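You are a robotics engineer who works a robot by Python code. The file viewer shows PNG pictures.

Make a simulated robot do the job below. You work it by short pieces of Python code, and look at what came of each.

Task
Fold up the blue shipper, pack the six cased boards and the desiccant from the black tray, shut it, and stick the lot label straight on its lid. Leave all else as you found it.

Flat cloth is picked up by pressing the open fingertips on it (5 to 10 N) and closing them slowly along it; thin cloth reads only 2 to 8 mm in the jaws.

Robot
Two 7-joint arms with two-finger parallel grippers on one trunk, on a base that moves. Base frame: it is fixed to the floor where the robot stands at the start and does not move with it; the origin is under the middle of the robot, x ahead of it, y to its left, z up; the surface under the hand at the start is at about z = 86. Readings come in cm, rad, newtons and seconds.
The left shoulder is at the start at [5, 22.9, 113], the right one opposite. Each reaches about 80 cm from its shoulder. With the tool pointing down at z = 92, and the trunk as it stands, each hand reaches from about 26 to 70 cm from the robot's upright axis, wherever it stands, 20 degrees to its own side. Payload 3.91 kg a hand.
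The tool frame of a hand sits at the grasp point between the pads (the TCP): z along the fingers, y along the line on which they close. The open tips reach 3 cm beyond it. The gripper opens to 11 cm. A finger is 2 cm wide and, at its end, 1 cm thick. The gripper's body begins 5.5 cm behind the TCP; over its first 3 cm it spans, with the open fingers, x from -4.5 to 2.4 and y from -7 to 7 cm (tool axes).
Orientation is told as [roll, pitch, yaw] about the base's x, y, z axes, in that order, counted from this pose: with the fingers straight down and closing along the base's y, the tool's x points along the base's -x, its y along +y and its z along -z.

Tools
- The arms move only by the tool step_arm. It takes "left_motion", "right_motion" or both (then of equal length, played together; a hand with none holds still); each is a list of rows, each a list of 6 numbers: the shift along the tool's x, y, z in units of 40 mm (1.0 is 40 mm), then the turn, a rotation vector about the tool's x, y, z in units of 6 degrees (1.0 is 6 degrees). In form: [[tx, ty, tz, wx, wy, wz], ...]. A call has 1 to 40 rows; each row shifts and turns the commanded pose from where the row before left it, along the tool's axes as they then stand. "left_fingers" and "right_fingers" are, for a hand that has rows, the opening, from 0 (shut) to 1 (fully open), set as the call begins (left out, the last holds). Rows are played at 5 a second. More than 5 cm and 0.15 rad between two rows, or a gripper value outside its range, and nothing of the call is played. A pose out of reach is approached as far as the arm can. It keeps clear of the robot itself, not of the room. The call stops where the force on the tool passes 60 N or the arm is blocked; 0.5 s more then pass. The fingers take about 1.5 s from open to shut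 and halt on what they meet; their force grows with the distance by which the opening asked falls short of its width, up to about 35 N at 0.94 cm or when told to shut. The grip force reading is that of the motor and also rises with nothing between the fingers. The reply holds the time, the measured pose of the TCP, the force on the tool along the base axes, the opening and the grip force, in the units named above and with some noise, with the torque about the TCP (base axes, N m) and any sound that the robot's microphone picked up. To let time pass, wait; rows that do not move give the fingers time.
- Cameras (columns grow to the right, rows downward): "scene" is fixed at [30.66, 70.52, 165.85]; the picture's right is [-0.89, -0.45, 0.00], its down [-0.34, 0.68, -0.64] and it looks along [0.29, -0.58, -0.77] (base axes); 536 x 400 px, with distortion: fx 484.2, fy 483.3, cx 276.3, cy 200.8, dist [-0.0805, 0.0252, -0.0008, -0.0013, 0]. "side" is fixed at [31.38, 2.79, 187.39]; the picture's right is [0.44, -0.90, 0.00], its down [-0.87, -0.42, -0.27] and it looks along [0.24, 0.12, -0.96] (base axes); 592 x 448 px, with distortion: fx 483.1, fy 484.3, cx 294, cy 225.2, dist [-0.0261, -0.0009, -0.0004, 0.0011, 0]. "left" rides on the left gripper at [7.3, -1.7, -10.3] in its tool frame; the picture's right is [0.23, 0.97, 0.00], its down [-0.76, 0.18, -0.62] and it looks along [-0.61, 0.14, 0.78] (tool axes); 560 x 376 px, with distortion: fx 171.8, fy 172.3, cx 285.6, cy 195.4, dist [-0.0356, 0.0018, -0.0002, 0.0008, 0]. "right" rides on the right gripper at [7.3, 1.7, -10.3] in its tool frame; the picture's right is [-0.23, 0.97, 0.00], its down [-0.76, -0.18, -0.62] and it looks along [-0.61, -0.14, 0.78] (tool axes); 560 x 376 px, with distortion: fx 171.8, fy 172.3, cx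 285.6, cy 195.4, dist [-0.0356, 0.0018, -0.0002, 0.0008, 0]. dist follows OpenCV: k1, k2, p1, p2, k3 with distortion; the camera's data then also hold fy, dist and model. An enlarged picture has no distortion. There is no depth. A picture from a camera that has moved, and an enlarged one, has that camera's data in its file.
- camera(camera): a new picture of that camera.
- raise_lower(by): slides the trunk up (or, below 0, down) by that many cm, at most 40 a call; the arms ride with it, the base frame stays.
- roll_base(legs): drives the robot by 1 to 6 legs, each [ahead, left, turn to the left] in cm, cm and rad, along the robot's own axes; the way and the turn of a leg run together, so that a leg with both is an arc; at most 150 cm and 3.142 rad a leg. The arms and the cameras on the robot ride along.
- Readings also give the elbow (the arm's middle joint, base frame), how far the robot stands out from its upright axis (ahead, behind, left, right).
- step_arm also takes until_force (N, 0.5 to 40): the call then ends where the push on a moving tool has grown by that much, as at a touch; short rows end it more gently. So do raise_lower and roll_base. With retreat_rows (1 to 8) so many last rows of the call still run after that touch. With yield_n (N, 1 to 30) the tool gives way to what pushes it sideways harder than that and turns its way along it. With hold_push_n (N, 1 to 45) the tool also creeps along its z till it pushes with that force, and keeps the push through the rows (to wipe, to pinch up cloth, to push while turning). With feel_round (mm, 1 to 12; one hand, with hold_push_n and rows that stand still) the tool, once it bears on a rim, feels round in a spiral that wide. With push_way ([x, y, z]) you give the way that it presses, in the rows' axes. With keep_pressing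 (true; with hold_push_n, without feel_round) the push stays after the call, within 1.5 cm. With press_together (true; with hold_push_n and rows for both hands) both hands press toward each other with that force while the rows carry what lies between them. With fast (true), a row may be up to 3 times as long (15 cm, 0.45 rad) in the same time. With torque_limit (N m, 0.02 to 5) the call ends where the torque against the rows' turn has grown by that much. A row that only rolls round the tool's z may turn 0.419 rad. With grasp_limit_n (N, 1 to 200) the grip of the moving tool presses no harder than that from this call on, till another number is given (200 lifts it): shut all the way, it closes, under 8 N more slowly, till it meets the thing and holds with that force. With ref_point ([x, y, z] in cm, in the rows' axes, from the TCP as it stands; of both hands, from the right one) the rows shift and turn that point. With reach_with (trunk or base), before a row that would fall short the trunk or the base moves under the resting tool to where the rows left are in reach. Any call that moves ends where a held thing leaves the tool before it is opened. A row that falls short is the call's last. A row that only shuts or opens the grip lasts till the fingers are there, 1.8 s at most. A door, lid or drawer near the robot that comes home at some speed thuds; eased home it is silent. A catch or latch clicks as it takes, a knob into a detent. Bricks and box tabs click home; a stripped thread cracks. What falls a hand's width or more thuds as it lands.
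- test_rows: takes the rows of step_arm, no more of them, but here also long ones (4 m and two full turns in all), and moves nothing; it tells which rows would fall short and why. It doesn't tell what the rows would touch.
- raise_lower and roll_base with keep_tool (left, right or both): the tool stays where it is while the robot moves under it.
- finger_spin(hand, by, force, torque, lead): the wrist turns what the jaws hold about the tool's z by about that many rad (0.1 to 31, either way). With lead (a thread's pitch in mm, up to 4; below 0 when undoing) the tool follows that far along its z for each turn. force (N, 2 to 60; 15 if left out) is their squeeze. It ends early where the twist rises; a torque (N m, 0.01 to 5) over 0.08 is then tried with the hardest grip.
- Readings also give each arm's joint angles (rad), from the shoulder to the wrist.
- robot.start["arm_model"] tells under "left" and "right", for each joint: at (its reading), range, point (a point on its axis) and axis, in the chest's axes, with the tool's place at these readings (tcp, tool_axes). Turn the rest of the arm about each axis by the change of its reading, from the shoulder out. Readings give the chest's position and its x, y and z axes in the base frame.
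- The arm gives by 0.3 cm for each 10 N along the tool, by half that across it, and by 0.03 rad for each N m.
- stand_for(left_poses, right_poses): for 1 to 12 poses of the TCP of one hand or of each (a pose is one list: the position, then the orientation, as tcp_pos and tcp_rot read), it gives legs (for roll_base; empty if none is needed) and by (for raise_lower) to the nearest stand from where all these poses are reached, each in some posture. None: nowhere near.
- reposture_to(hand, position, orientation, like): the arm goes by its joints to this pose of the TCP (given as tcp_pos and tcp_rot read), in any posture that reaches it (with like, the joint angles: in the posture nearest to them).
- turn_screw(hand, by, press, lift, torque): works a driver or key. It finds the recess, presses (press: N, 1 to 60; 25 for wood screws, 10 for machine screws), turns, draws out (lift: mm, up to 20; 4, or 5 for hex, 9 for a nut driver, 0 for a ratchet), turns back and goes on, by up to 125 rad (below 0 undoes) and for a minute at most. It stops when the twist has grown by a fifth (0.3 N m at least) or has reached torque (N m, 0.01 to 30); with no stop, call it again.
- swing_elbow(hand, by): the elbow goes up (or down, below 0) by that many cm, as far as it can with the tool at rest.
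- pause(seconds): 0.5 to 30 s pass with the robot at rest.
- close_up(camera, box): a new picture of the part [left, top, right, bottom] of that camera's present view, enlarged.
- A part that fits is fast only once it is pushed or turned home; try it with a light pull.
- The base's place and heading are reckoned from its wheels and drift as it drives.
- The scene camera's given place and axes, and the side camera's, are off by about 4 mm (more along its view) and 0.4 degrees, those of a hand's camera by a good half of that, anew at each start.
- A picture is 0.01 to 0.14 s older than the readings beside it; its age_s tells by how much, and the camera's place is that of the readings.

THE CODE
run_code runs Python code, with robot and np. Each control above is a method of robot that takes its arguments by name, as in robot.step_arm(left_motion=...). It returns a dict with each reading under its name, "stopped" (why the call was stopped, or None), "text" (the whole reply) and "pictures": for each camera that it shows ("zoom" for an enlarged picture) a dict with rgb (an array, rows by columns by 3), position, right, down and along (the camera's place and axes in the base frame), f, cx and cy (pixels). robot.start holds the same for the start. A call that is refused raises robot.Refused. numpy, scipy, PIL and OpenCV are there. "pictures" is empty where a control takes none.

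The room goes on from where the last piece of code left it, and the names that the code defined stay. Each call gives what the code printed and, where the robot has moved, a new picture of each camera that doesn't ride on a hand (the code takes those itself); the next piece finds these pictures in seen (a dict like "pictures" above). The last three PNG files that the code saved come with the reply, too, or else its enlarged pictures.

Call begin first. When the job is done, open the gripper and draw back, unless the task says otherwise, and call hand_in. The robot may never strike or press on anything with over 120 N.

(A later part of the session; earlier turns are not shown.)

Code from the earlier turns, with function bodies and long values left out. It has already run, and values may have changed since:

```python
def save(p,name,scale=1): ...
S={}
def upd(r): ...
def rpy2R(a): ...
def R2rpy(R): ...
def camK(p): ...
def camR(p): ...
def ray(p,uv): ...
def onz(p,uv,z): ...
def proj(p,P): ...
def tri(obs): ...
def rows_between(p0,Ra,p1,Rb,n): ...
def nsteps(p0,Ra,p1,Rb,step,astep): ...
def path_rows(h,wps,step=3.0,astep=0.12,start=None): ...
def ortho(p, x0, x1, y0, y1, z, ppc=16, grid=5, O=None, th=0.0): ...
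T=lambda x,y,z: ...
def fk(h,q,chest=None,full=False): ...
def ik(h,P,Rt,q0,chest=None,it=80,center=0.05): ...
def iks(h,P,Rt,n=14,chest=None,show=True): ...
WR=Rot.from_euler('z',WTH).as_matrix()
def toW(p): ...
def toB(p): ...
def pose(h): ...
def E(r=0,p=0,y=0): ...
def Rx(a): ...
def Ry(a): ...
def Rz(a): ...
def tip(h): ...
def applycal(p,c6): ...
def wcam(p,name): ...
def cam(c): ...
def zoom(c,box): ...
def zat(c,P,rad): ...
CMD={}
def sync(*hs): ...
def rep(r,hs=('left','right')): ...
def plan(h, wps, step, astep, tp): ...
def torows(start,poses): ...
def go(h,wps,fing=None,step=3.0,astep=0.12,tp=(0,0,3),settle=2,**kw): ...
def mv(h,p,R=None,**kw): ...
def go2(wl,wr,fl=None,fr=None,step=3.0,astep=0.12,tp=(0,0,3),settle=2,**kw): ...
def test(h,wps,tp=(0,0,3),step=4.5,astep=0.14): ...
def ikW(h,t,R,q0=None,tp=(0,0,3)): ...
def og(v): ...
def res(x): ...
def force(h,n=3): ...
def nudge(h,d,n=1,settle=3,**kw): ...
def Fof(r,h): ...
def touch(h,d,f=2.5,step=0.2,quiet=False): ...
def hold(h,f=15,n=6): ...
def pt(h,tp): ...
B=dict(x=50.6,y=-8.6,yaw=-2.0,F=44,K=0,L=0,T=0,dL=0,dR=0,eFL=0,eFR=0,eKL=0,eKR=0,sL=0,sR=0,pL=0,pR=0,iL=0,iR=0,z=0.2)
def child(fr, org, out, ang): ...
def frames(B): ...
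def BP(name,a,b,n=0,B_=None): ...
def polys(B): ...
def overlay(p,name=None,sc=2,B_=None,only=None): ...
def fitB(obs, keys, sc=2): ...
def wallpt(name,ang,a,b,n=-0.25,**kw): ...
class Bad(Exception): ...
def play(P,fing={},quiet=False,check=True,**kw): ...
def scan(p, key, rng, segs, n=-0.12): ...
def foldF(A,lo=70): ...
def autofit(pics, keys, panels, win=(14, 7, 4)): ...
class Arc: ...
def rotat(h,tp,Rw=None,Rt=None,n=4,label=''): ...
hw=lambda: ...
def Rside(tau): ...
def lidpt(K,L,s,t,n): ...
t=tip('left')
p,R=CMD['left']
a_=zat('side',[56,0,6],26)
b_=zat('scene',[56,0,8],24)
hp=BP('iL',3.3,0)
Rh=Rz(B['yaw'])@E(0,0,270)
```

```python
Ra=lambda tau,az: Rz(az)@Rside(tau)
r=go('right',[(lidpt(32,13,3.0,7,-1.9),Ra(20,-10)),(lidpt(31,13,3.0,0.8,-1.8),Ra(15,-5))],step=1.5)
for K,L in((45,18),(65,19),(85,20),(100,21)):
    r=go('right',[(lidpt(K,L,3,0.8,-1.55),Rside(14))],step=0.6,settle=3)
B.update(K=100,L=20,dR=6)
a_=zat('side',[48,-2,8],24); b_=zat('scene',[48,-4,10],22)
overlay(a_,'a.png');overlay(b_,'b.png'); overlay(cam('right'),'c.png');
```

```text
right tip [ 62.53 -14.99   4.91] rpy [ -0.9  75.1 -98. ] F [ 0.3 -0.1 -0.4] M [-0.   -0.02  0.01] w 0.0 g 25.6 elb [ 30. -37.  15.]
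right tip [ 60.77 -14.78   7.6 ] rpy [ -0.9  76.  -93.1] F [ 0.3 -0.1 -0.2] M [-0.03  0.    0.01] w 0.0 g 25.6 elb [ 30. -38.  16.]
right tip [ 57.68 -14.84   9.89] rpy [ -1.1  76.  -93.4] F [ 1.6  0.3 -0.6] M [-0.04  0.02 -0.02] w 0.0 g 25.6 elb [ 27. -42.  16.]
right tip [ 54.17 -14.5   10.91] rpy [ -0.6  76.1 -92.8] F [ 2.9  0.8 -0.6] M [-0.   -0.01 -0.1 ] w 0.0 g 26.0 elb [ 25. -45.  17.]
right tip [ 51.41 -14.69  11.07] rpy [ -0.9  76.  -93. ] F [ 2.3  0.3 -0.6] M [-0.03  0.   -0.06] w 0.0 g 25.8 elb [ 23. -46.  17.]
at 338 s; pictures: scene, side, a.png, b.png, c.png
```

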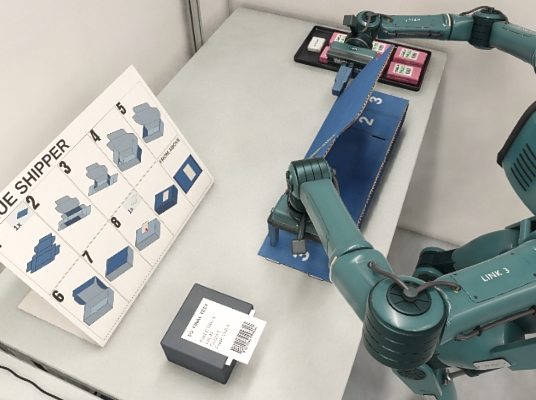

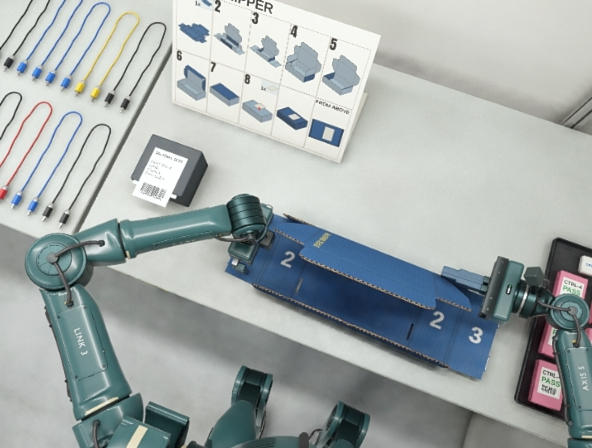

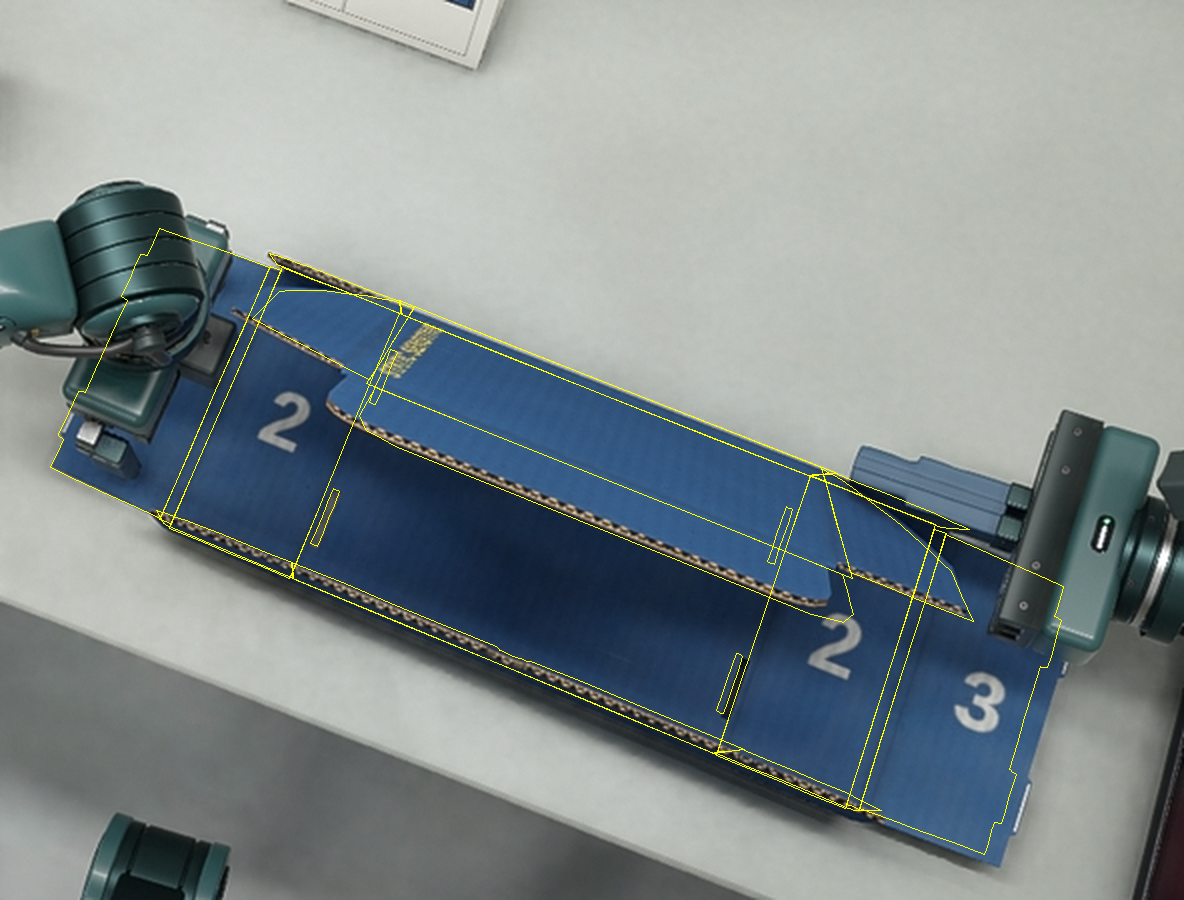

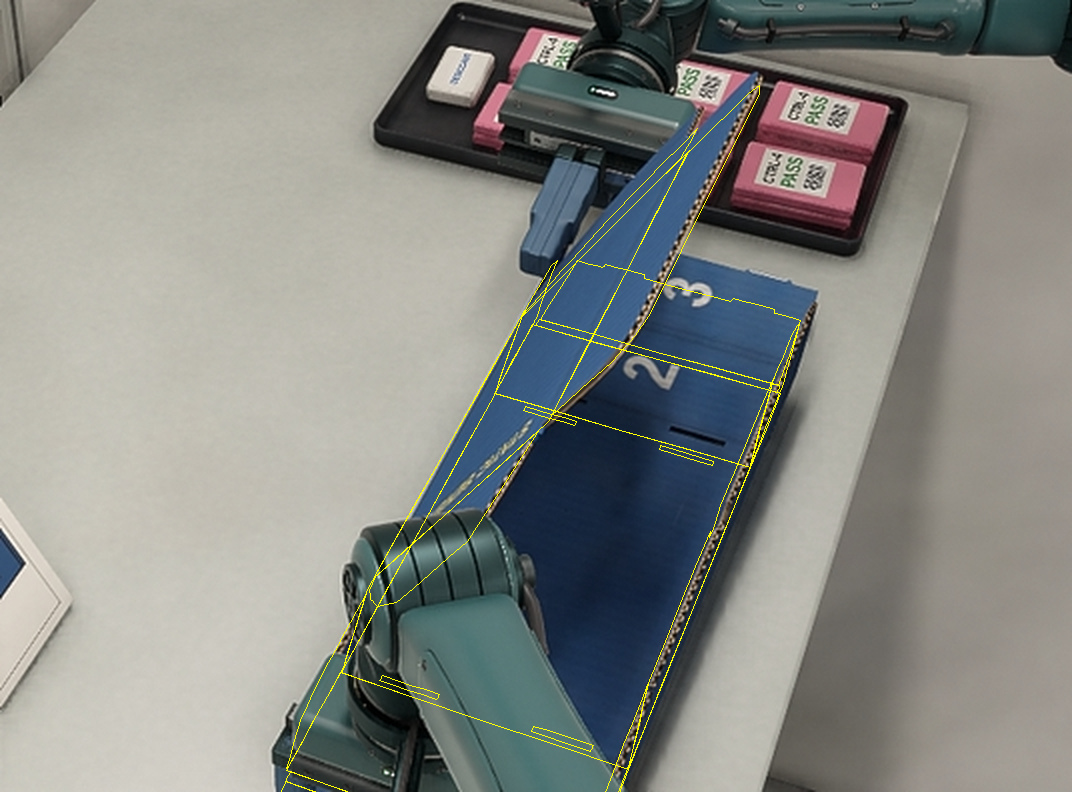

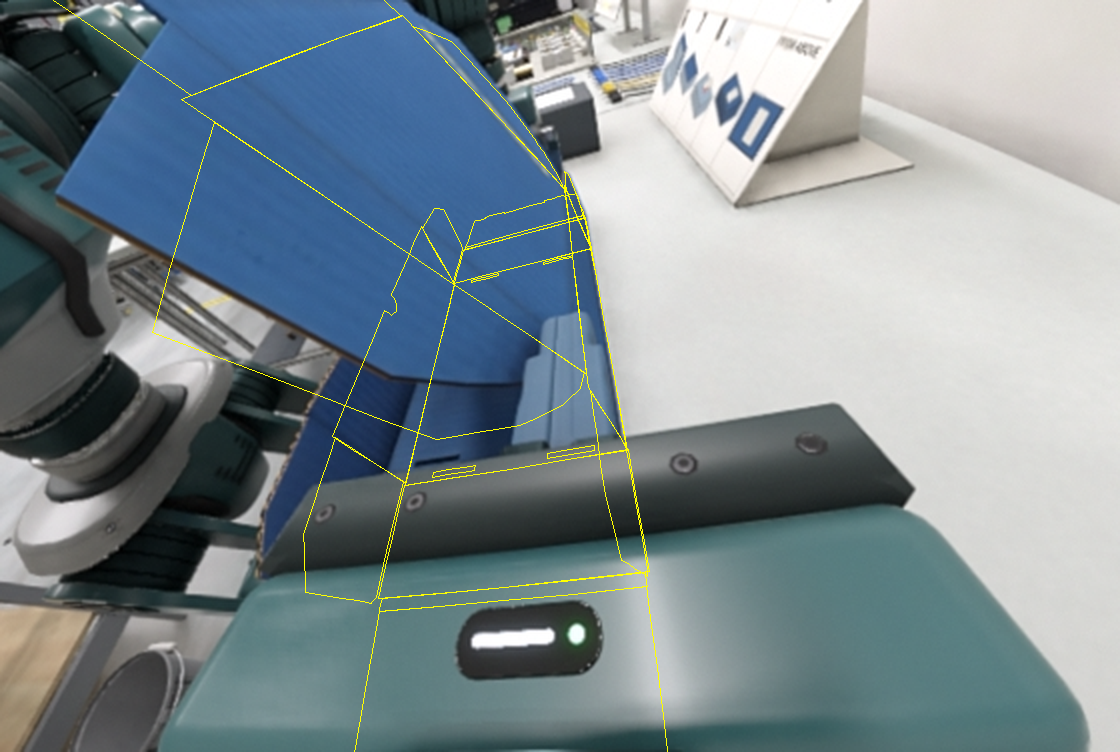

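```python
for K,L,dz in((105,21,-0.6),(112,21,-1.0),(120,22,-1.0),(127,22,-0.9)):
    r=go('right',[(lidpt(K,L,3,0.8,-1.55)+[0,0,dz],Rside(14))],step=0.6,settle=3)
B.update(K=130,L=22,dR=8)
a_=zat('side',[44,-2,8],24); b_=zat('scene',[46,-4,8],22)
autofit([a_,b_],['x','y','yaw'],['iR'],win=(8,4))
autofit([a_,b_],['K','L'],['T','dL','dR','eKL','eKR'],win=(25,14,7,4))
overlay(a_,'a.png');overlay(b_,'b.png'); overlay(cam('right'),'c.png');
```

```text
right tip [ 50.28 -14.67  10.17] rpy [ -0.9  76.  -92.9] F [ 1.7 -0.7 -0.4] M [-0.07 -0.06 -0.07] w 0.0 g 25.4 elb [ 22. -47.  17.]
right tip [ 49.02 -14.45   9.66] rpy [ -0.1  76.4 -92.2] F [ 0.3 -0.8  2.7] M [0.08 0.03 0.  ] w 0.0 g 25.4 elb [ 21. -48.  16.]
right tip [ 47.7  -14.4    8.75] rpy [ -0.1  76.1 -92.2] F [ 1.7 -1.1  0.9] M [-0.02 -0.03 -0.04] w 0.0 g 25.4 elb [ 20. -48.  16.]
right tip [ 46.58 -14.41   8.27] rpy [ -0.1  76.1 -92.2] F [ 2.8 -0.3  0.3] M [ 0.03 -0.05 -0.07] w 0.0 g 25.3 elb [ 19. -49.  16.]
{'x': 44.6, 'y': -2.04, 'yaw': -2.59} n 36 med px 0.10
{'K': 126.27, 'L': 20.93} n 204 med px 0.59
at 343 s; pictures: scene, side, a.png, b.png, c.png
```

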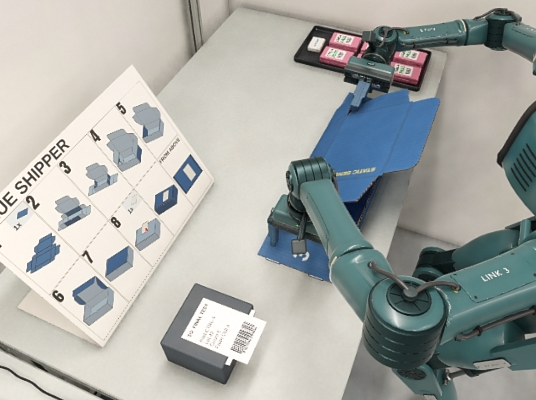

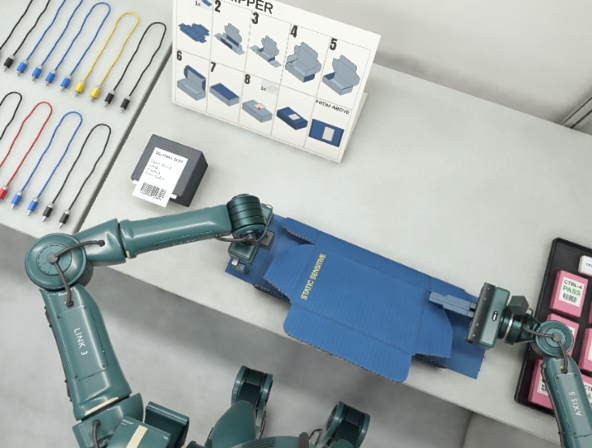

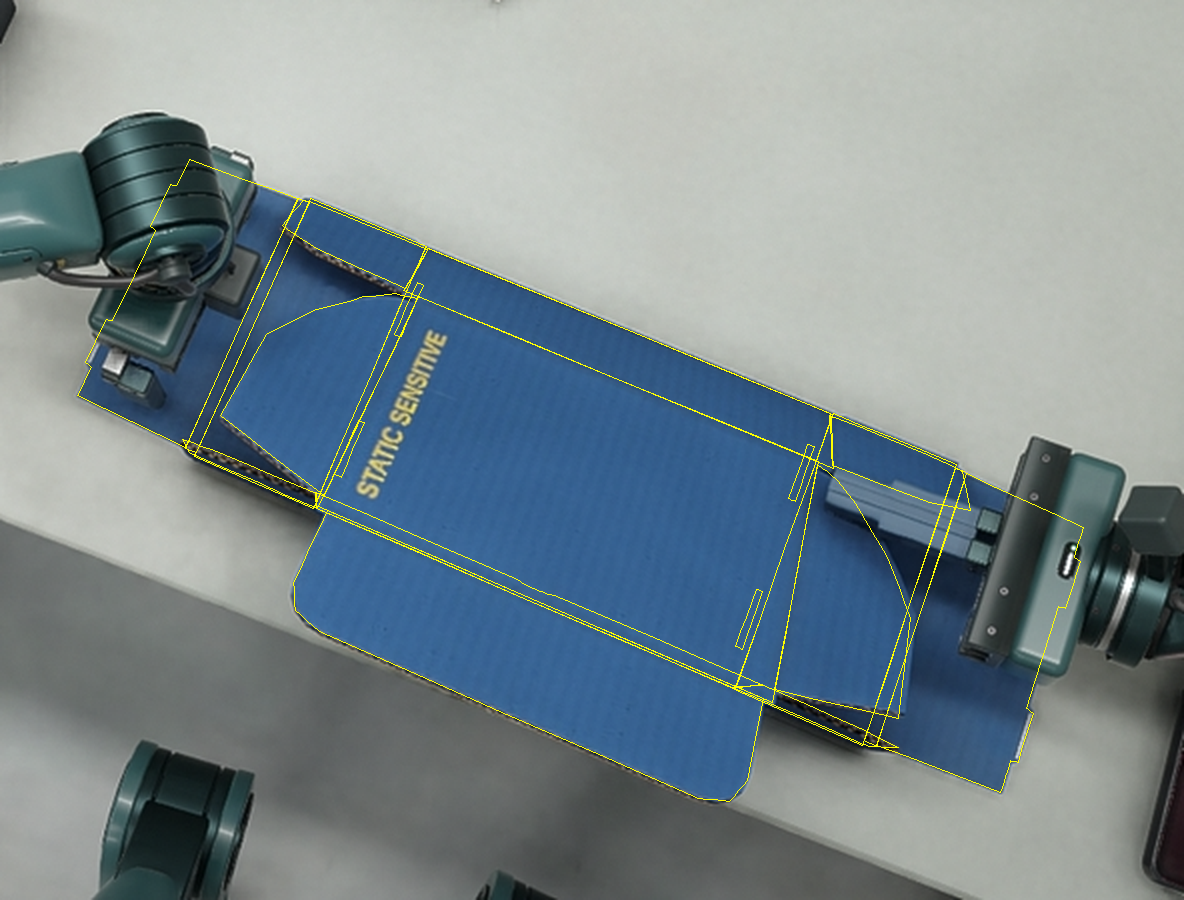

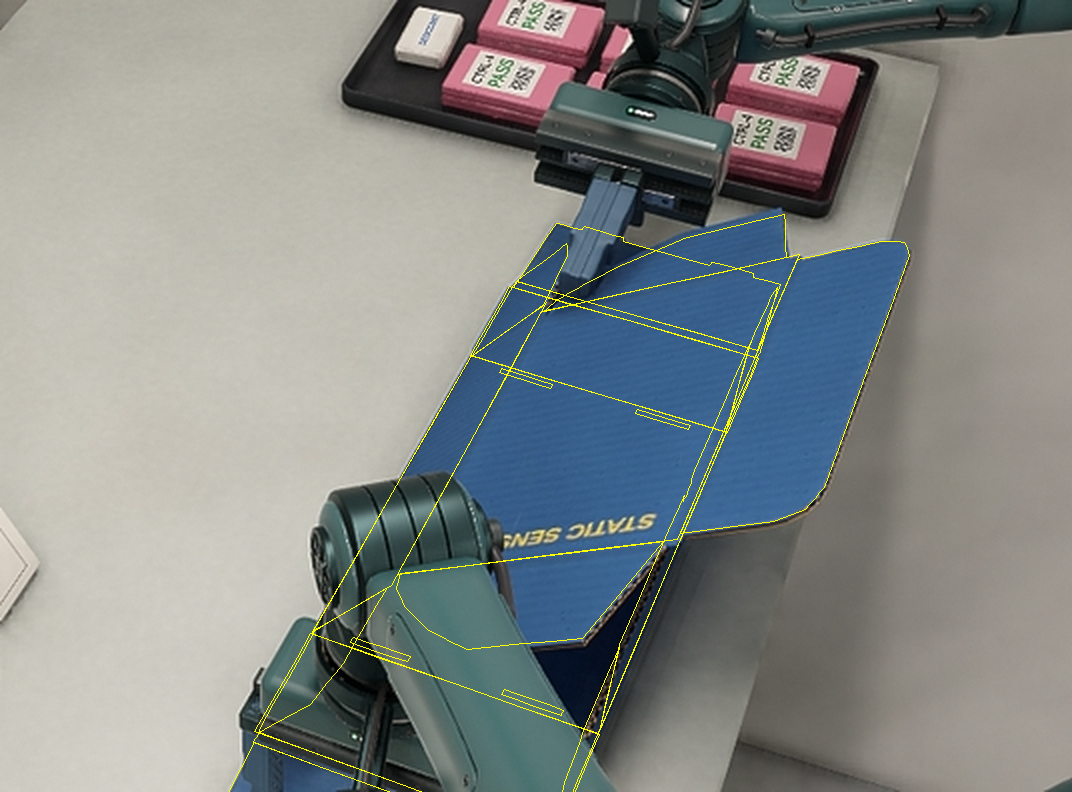

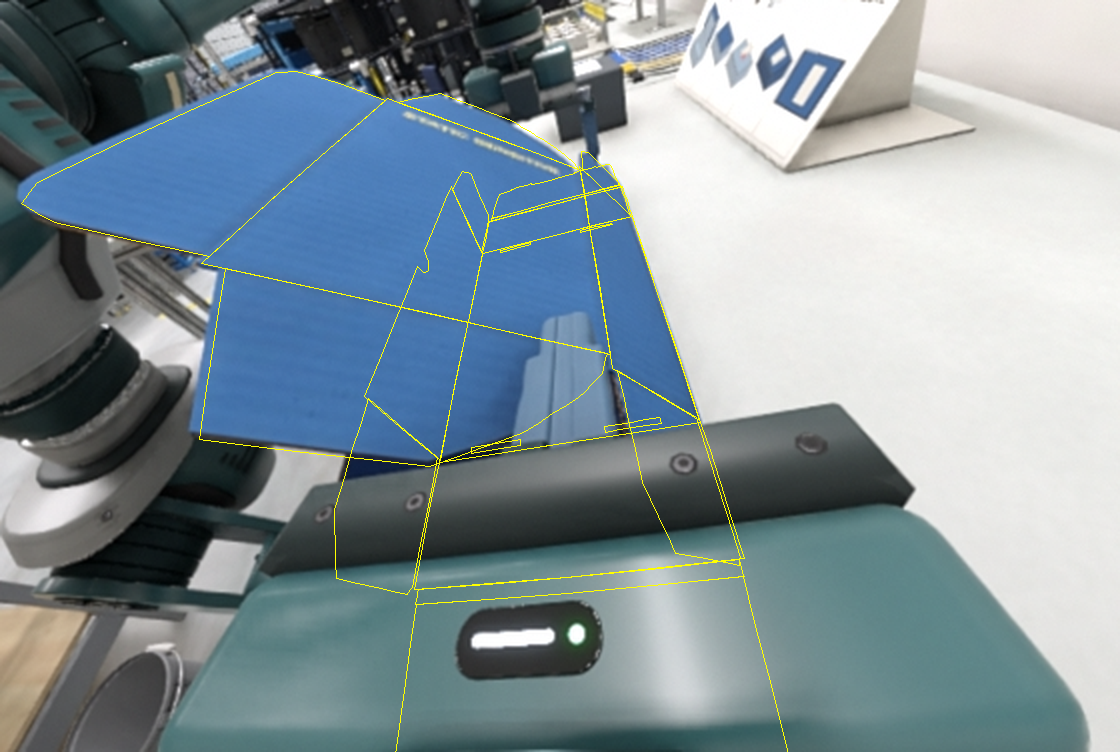

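```python
r=go('right',[(lidpt(K,19,3,0.8,-1.6)+[0,0,dz],Rside(14)) for K,dz in((118,-.5),(108,-.3),(98,0),(88,0),(78,0))],step=0.8)
B.update(K=86,L=15,dR=2)
a_=zat('side',[48,-2,10],24); b_=zat('scene',[48,-4,12],24)
autofit([a_,b_],['x','y','yaw'],['iR','slot3','slot2'],win=(8,4))
autofit([a_,b_],['K','L'],['T','dL','dR','eKL','eKR'],win=(25,14,7,4))
overlay(a_,'a.png');overlay(b_,'b.png'); overlay(cam('right'),'c.png');
```

```text
right tip [ 55.23 -14.84  10.82] rpy [  0.6  76.3 -92.1] F [-0.4 -0.1  0.1] M [0.   0.02 0.02] w 0.0 g 25.5 elb [ 26. -44.  17.]
{'x': 44.7, 'y': -1.97, 'yaw': -2.73} n 104 med px 0.56
{'K': 97.17, 'L': 7.97} n 199 med px 1.16
at 346 s; pictures: scene, side, a.png, b.png, c.png
```

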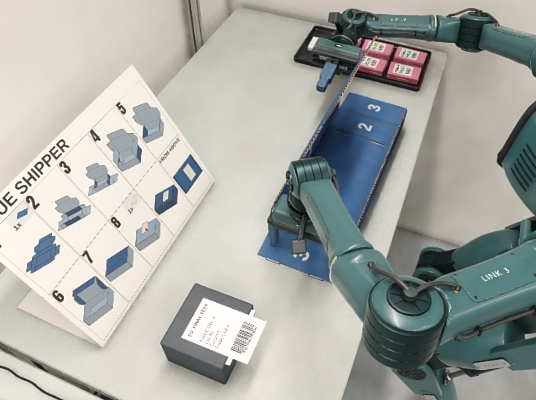

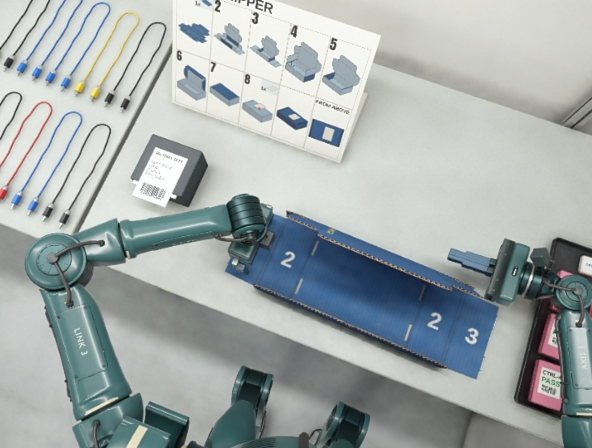

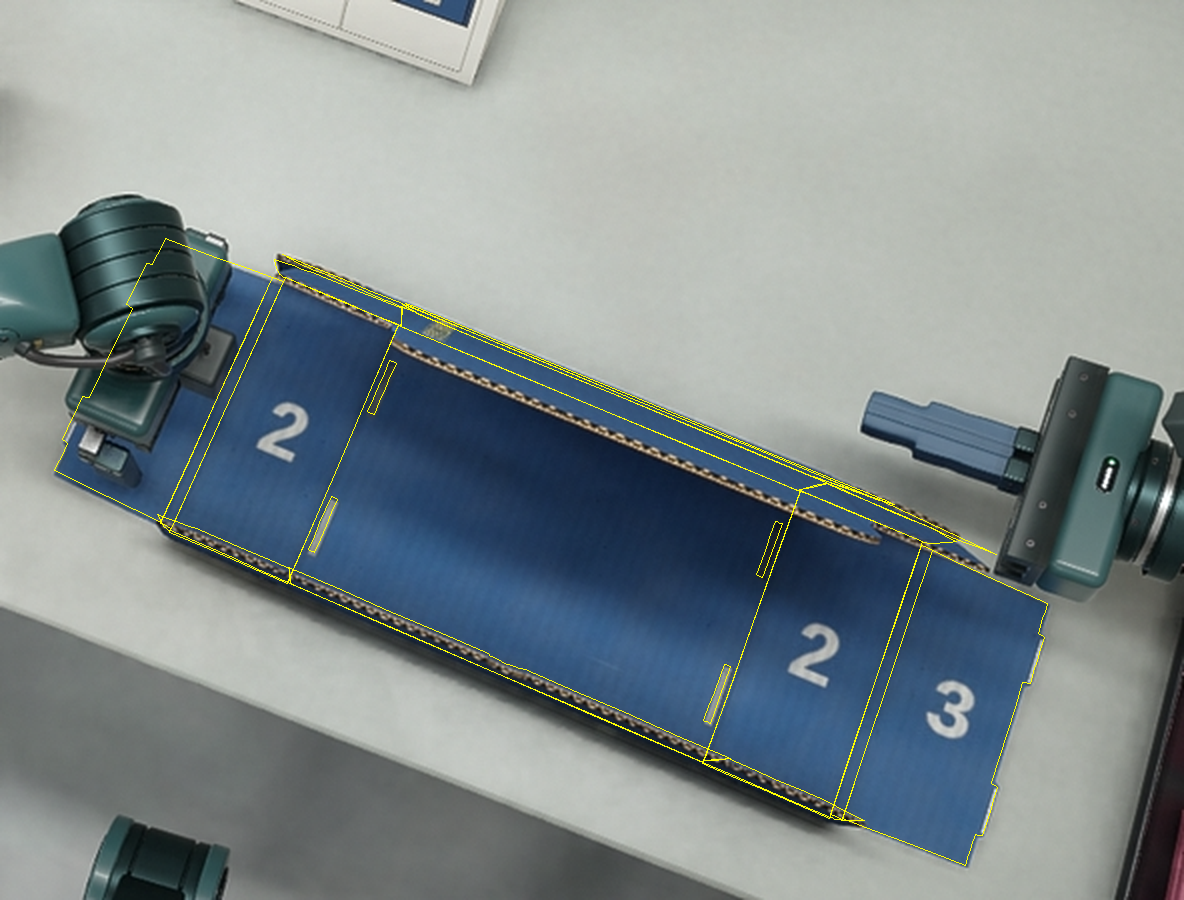

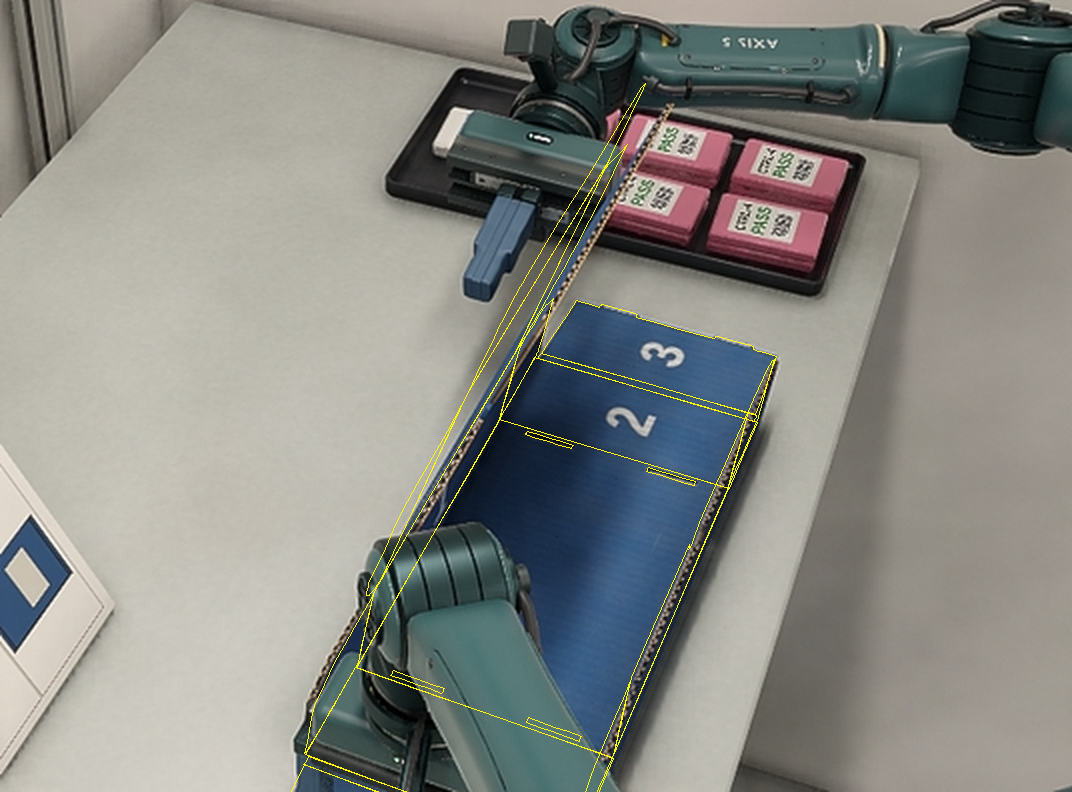

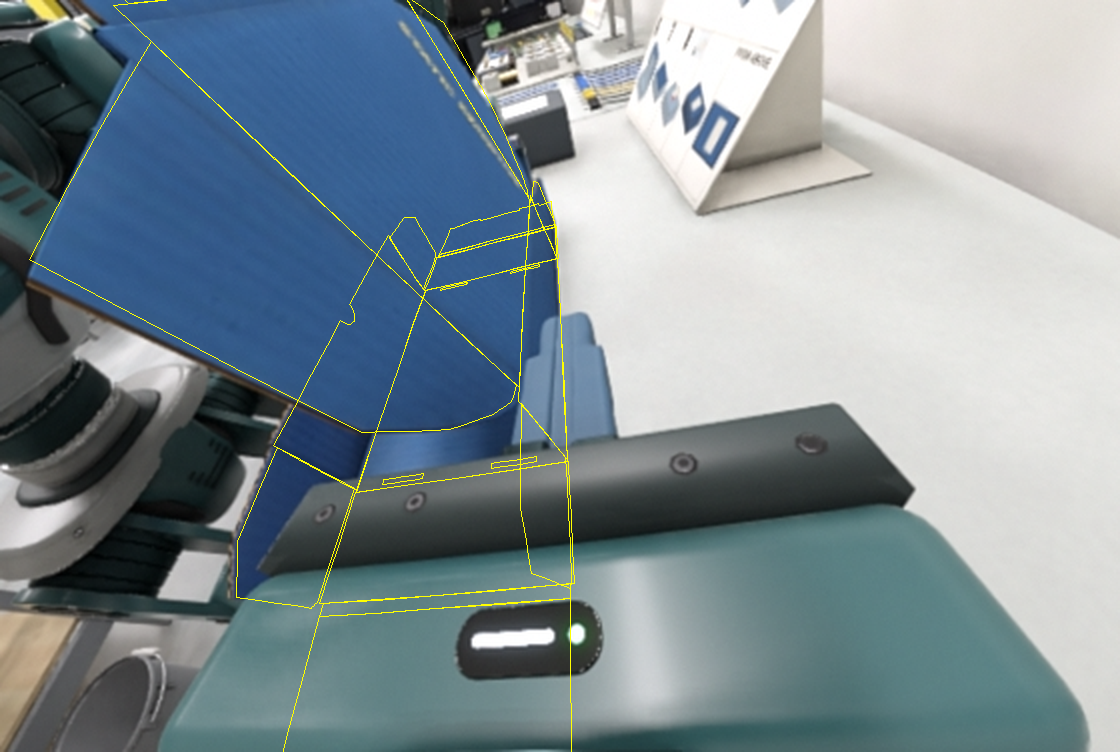

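```python
def measKL(p):
    scan(p,'K',np.arange(70,110,0.5),[('eKL',(0.5,7.0),(5.5,6.7)),('eKR',(0.5,7.0),(5.5,6.7))])
    scan(p,'L',np.arange(-60,50,0.5),[('T',(6.65,-9),(6.65,9))])
    scan(p,'F',np.arange(60,120,0.5),[('F',(7.3,-12),(7.3,-1.5)),('F',(7.3,2),(7.3,12))])
measKL(a_)
overlay(a_,'a.png');overlay(b_,'b.png'); overlay(cam('right'),'c.png');
```

```text
K 107.5 score 26.6
L -1.0 score 32.1
F 88.5 score 31.8
at 346 s; pictures: a.png, b.png, c.png
```

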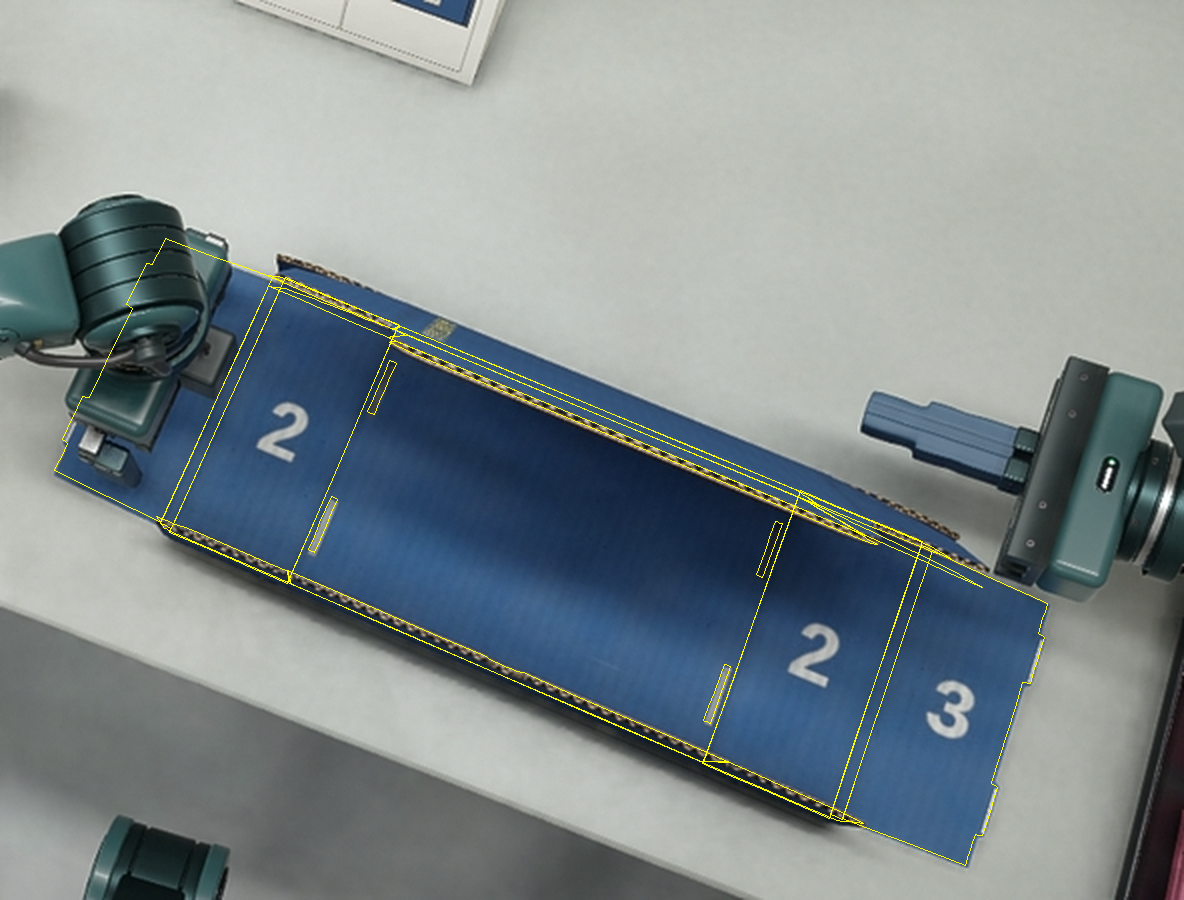

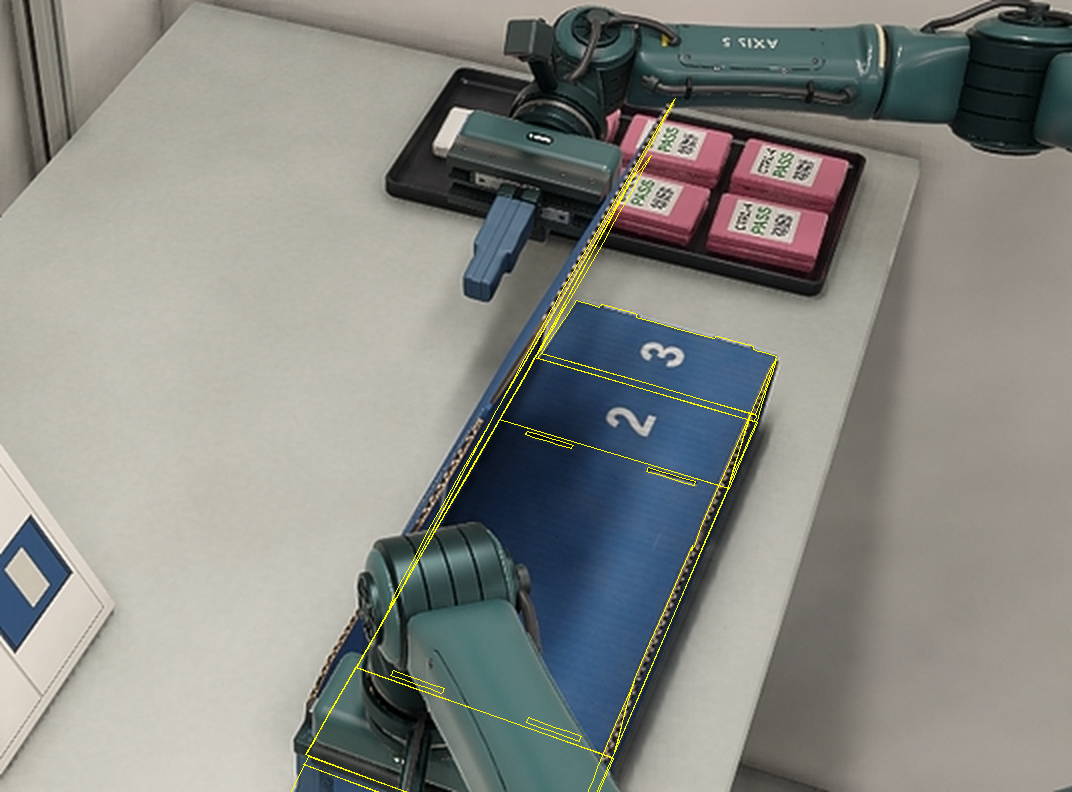

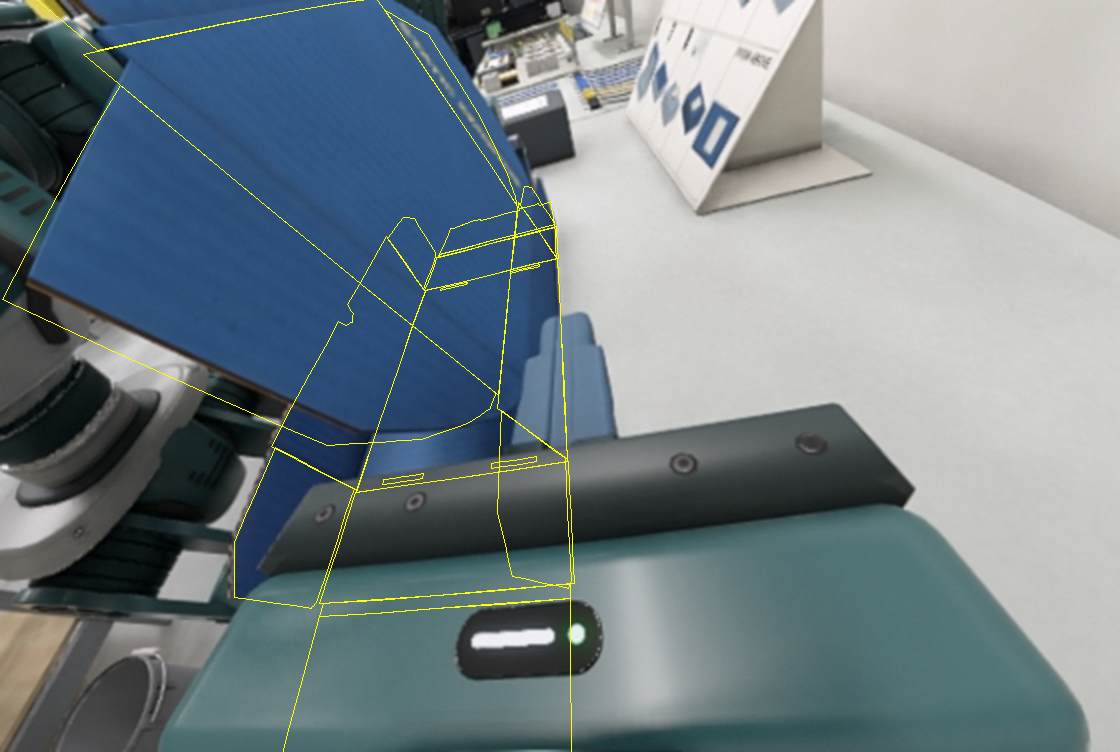

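```python
c_=cam('right'); B.update(K=94,L=16)
scan(a_,'K',np.arange(85,100,0.5),[('eKL',(3,6.85),(5.5,6.7)),('eKL',(5.5,6.7),(7.95,5.45)),('eKR',(3,6.85),(5.5,6.7)),('eKR',(5.5,6.7),(7.95,5.45))])
scan(a_,'L',np.arange(5,30,0.5),[('T',(6.65,-9),(6.65,9))])
scan(a_,'dR',np.arange(-15,20,0.5),[('dR',(2,14.9),(6.4,13.5))]); scan(a_,'dL',np.arange(-15,20,0.5),[('dL',(2,14.9),(6.4,13.5))])
def lidgrip(K,L,s=7.5,t=0.8):
    b=dict(B); b.update(K=K,L=L); o,A,Bv,N=frames(b)['L']
    R=np.column_stack([A,np.cross(Bv,A),Bv]); return BP('L',s,-11.65-t,-0.12,b),R
P,Rg=lidgrip(B['K'],B['L']); print(P,Rg.round(2))
ikW('right',P,Rg); ikW('right',*lidgrip(90,-45))
r=go('right',[(tip('right')+[0,-7.5,0],None),(P-7.5*Rg[:,2],Rg)],step=1.5)
r=mv('right',None,None,fing=0.3,settle=5)
r=mv('right',P,Rg,step=1.0)
overlay(cam('right'),'c.png'); overlay(zat('side',[50,-14,12],12),'a.png');
```

```text
K 95.5 score 22.3
L 15.0 score 39.2
dR 2.0 score 35.0
dL 1.5 score 38.9
[ 49.22778164 -14.65004673  14.63299817] [[-0.35  0.94  0.05]
 [ 0.02 -0.04  1.  ]
 [ 0.94  0.35  0.  ]]
right [ 49.2 -14.7  14.6] q [ 0.74  0.9  -0.7   1.52 -0.55  1.15 -1.79] err 0.00 margin 0.86 elbow [ 20. -46.  12.]
right [ 57.8 -15.1  12.8] q [ 1.11  0.72 -1.13  0.99 -0.33  1.31 -0.87] err 0.00 margin 0.70 elbow [ 27. -42.  16.]
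right tip [ 48.73 -22.06  14.94] rpy [90.1 69.4 -3.1] F [-0.3  0.1  0.4] M [-0.01  0.02  0.  ] w 0.0 g 25.2 elb [ 18. -49.  16.]
right tip [ 48.74 -22.05  14.94] rpy [91.6 69.7 -1.7] F [0.1 0.1 0. ] M [ 0.    0.   -0.03] w 3.3 g 0.1 elb [ 18. -49.  16.]
right tip [ 49.37 -14.65  14.62] rpy [91.6 69.7 -1.7] F [0.2 0.3 0. ] M [ 0.03 -0.02  0.04] w 3.3 g 0.1 elb [ 20. -47.  14.]
at 353 s; pictures: scene, side, c.png, a.png
```

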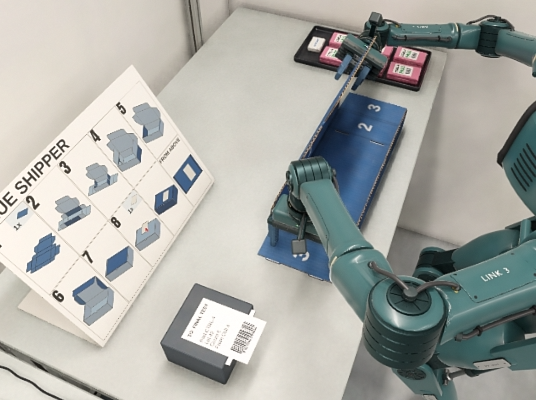

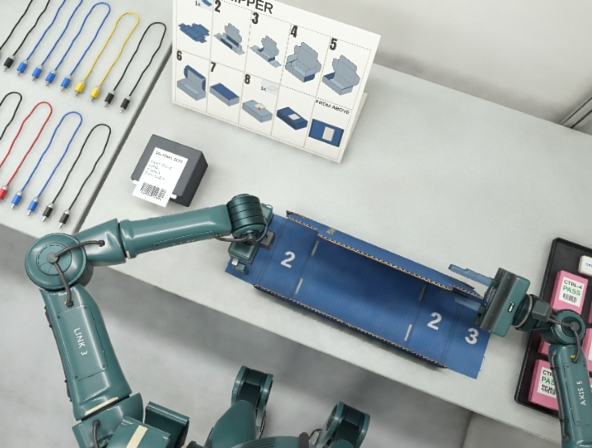

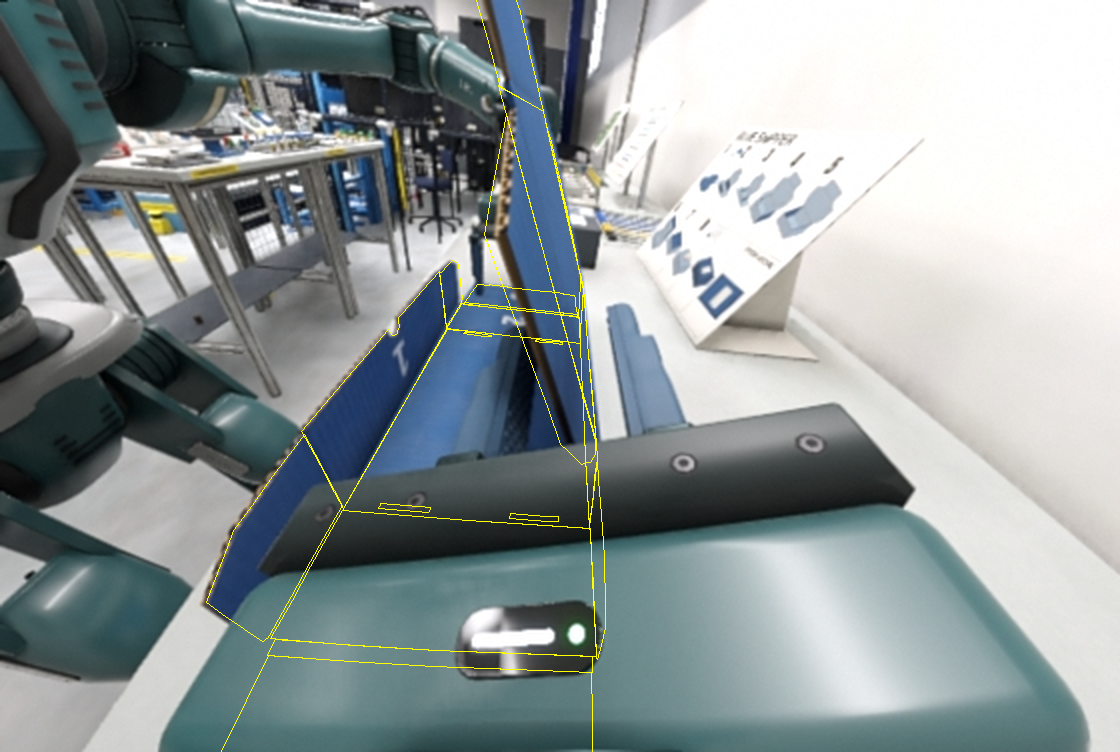

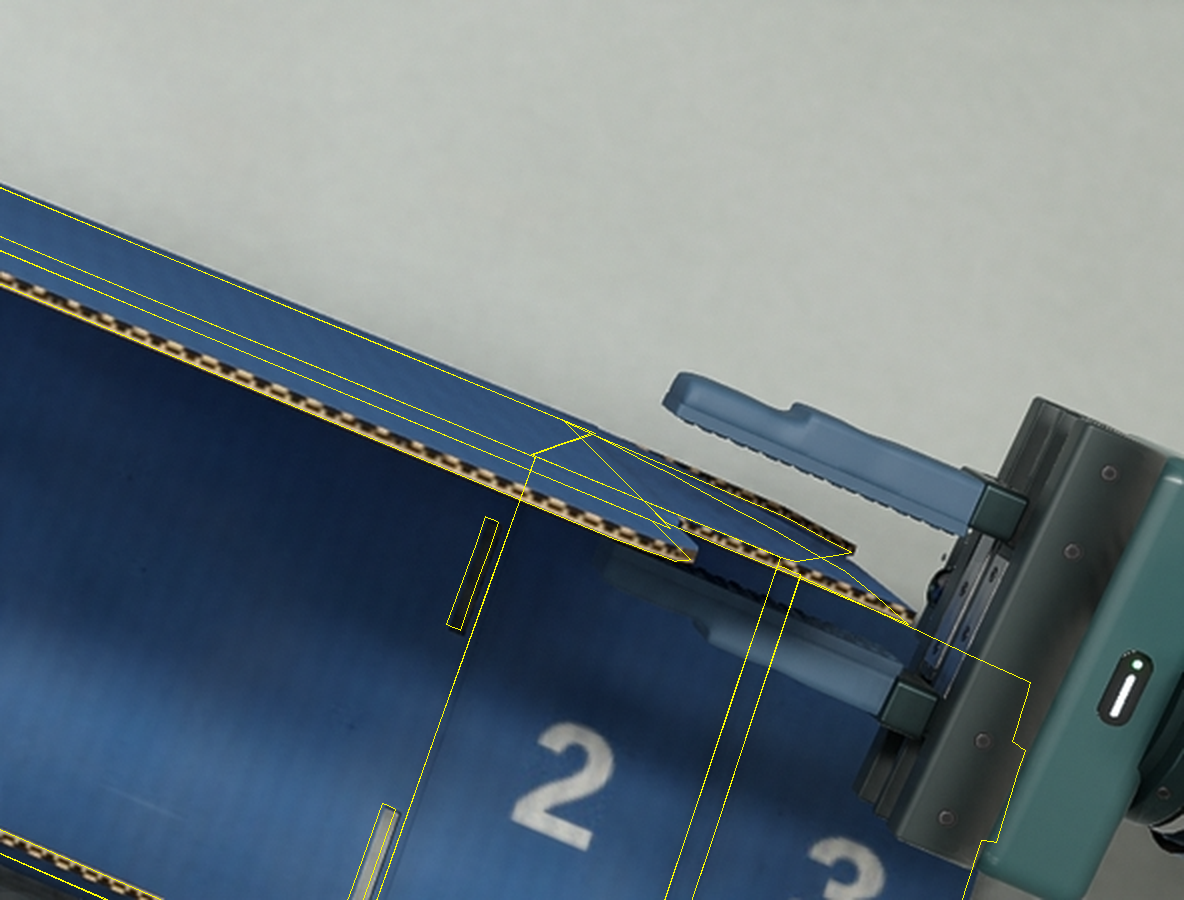

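```python
r=mv('right',None,None,fing=0.0,settle=6)
for K,L in((93,5),(91,-5),(89,-15),(88,-25),(87,-35),(86,-42)):
    P,Rg=lidgrip(K,L); r=go('right',[(P+[0,0,0.1],Rg)],step=0.5,astep=0.05,settle=3)
    if abs((WR.T@np.array(r['right_moment']))[1])>0.65 or np.linalg.norm(Fof(r,'right'))>10: break
B.update(K=K,L=L)
overlay(cam('right'),'c.png'); overlay(zat('side',[52,-4,12],22),'a.png');
```

```text
right tip [ 49.39 -14.63  14.63] rpy [91.1 70.  -2.2] F [0.2 0.1 0. ] M [-0.01 -0.01  0.03] w 0.24 g 34.5 elb [ 20. -47.  14.]
right tip [ 51.1  -14.83  15.37] rpy [92.4 81.8 -0.6] F [ 1.8  2.1 -1.1] M [ 0.06 -0.17 -0.02] w 0.24 g 34.6 elb [ 22. -47.  15.]
right tip [ 53.07 -14.8   15.36] rpy [-92.6  86.3 174.3] F [ 1.9  1.4 -1.5] M [-0.11 -0.25 -0.06] w 0.24 g 35.6 elb [ 23. -45.  15.]
right tip [ 54.85 -15.01  14.96] rpy [-90.   74.6 176.7] F [ 2.5 -0.5 -0.8] M [-0.19 -0.32 -0.03] w 0.24 g 35.4 elb [ 25. -45.  16.]
right tip [ 56.4  -14.94  14.45] rpy [-89.8  63.7 176.9] F [ 3.6 -1.7 -0.9] M [-0.23 -0.54 -0.03] w 0.28 g 35.6 elb [ 26. -44.  16.]
right tip [ 57.62 -15.19  13.6 ] rpy [-90.   53.  176.7] F [ 4.5 -1.5  0.2] M [-0.29 -0.59  0.04] w 0.28 g 34.6 elb [ 27. -43.  16.]
right tip [ 58.63 -15.26  12.98] rpy [-90.   44.6 176.8] F [ 4.2 -2.5  1.2] M [-0.21 -0.46  0.07] w 0.28 g 34.6 elb [ 28. -41.  17.]
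at 364 s; pictures: scene, side, c.png, a.png
```

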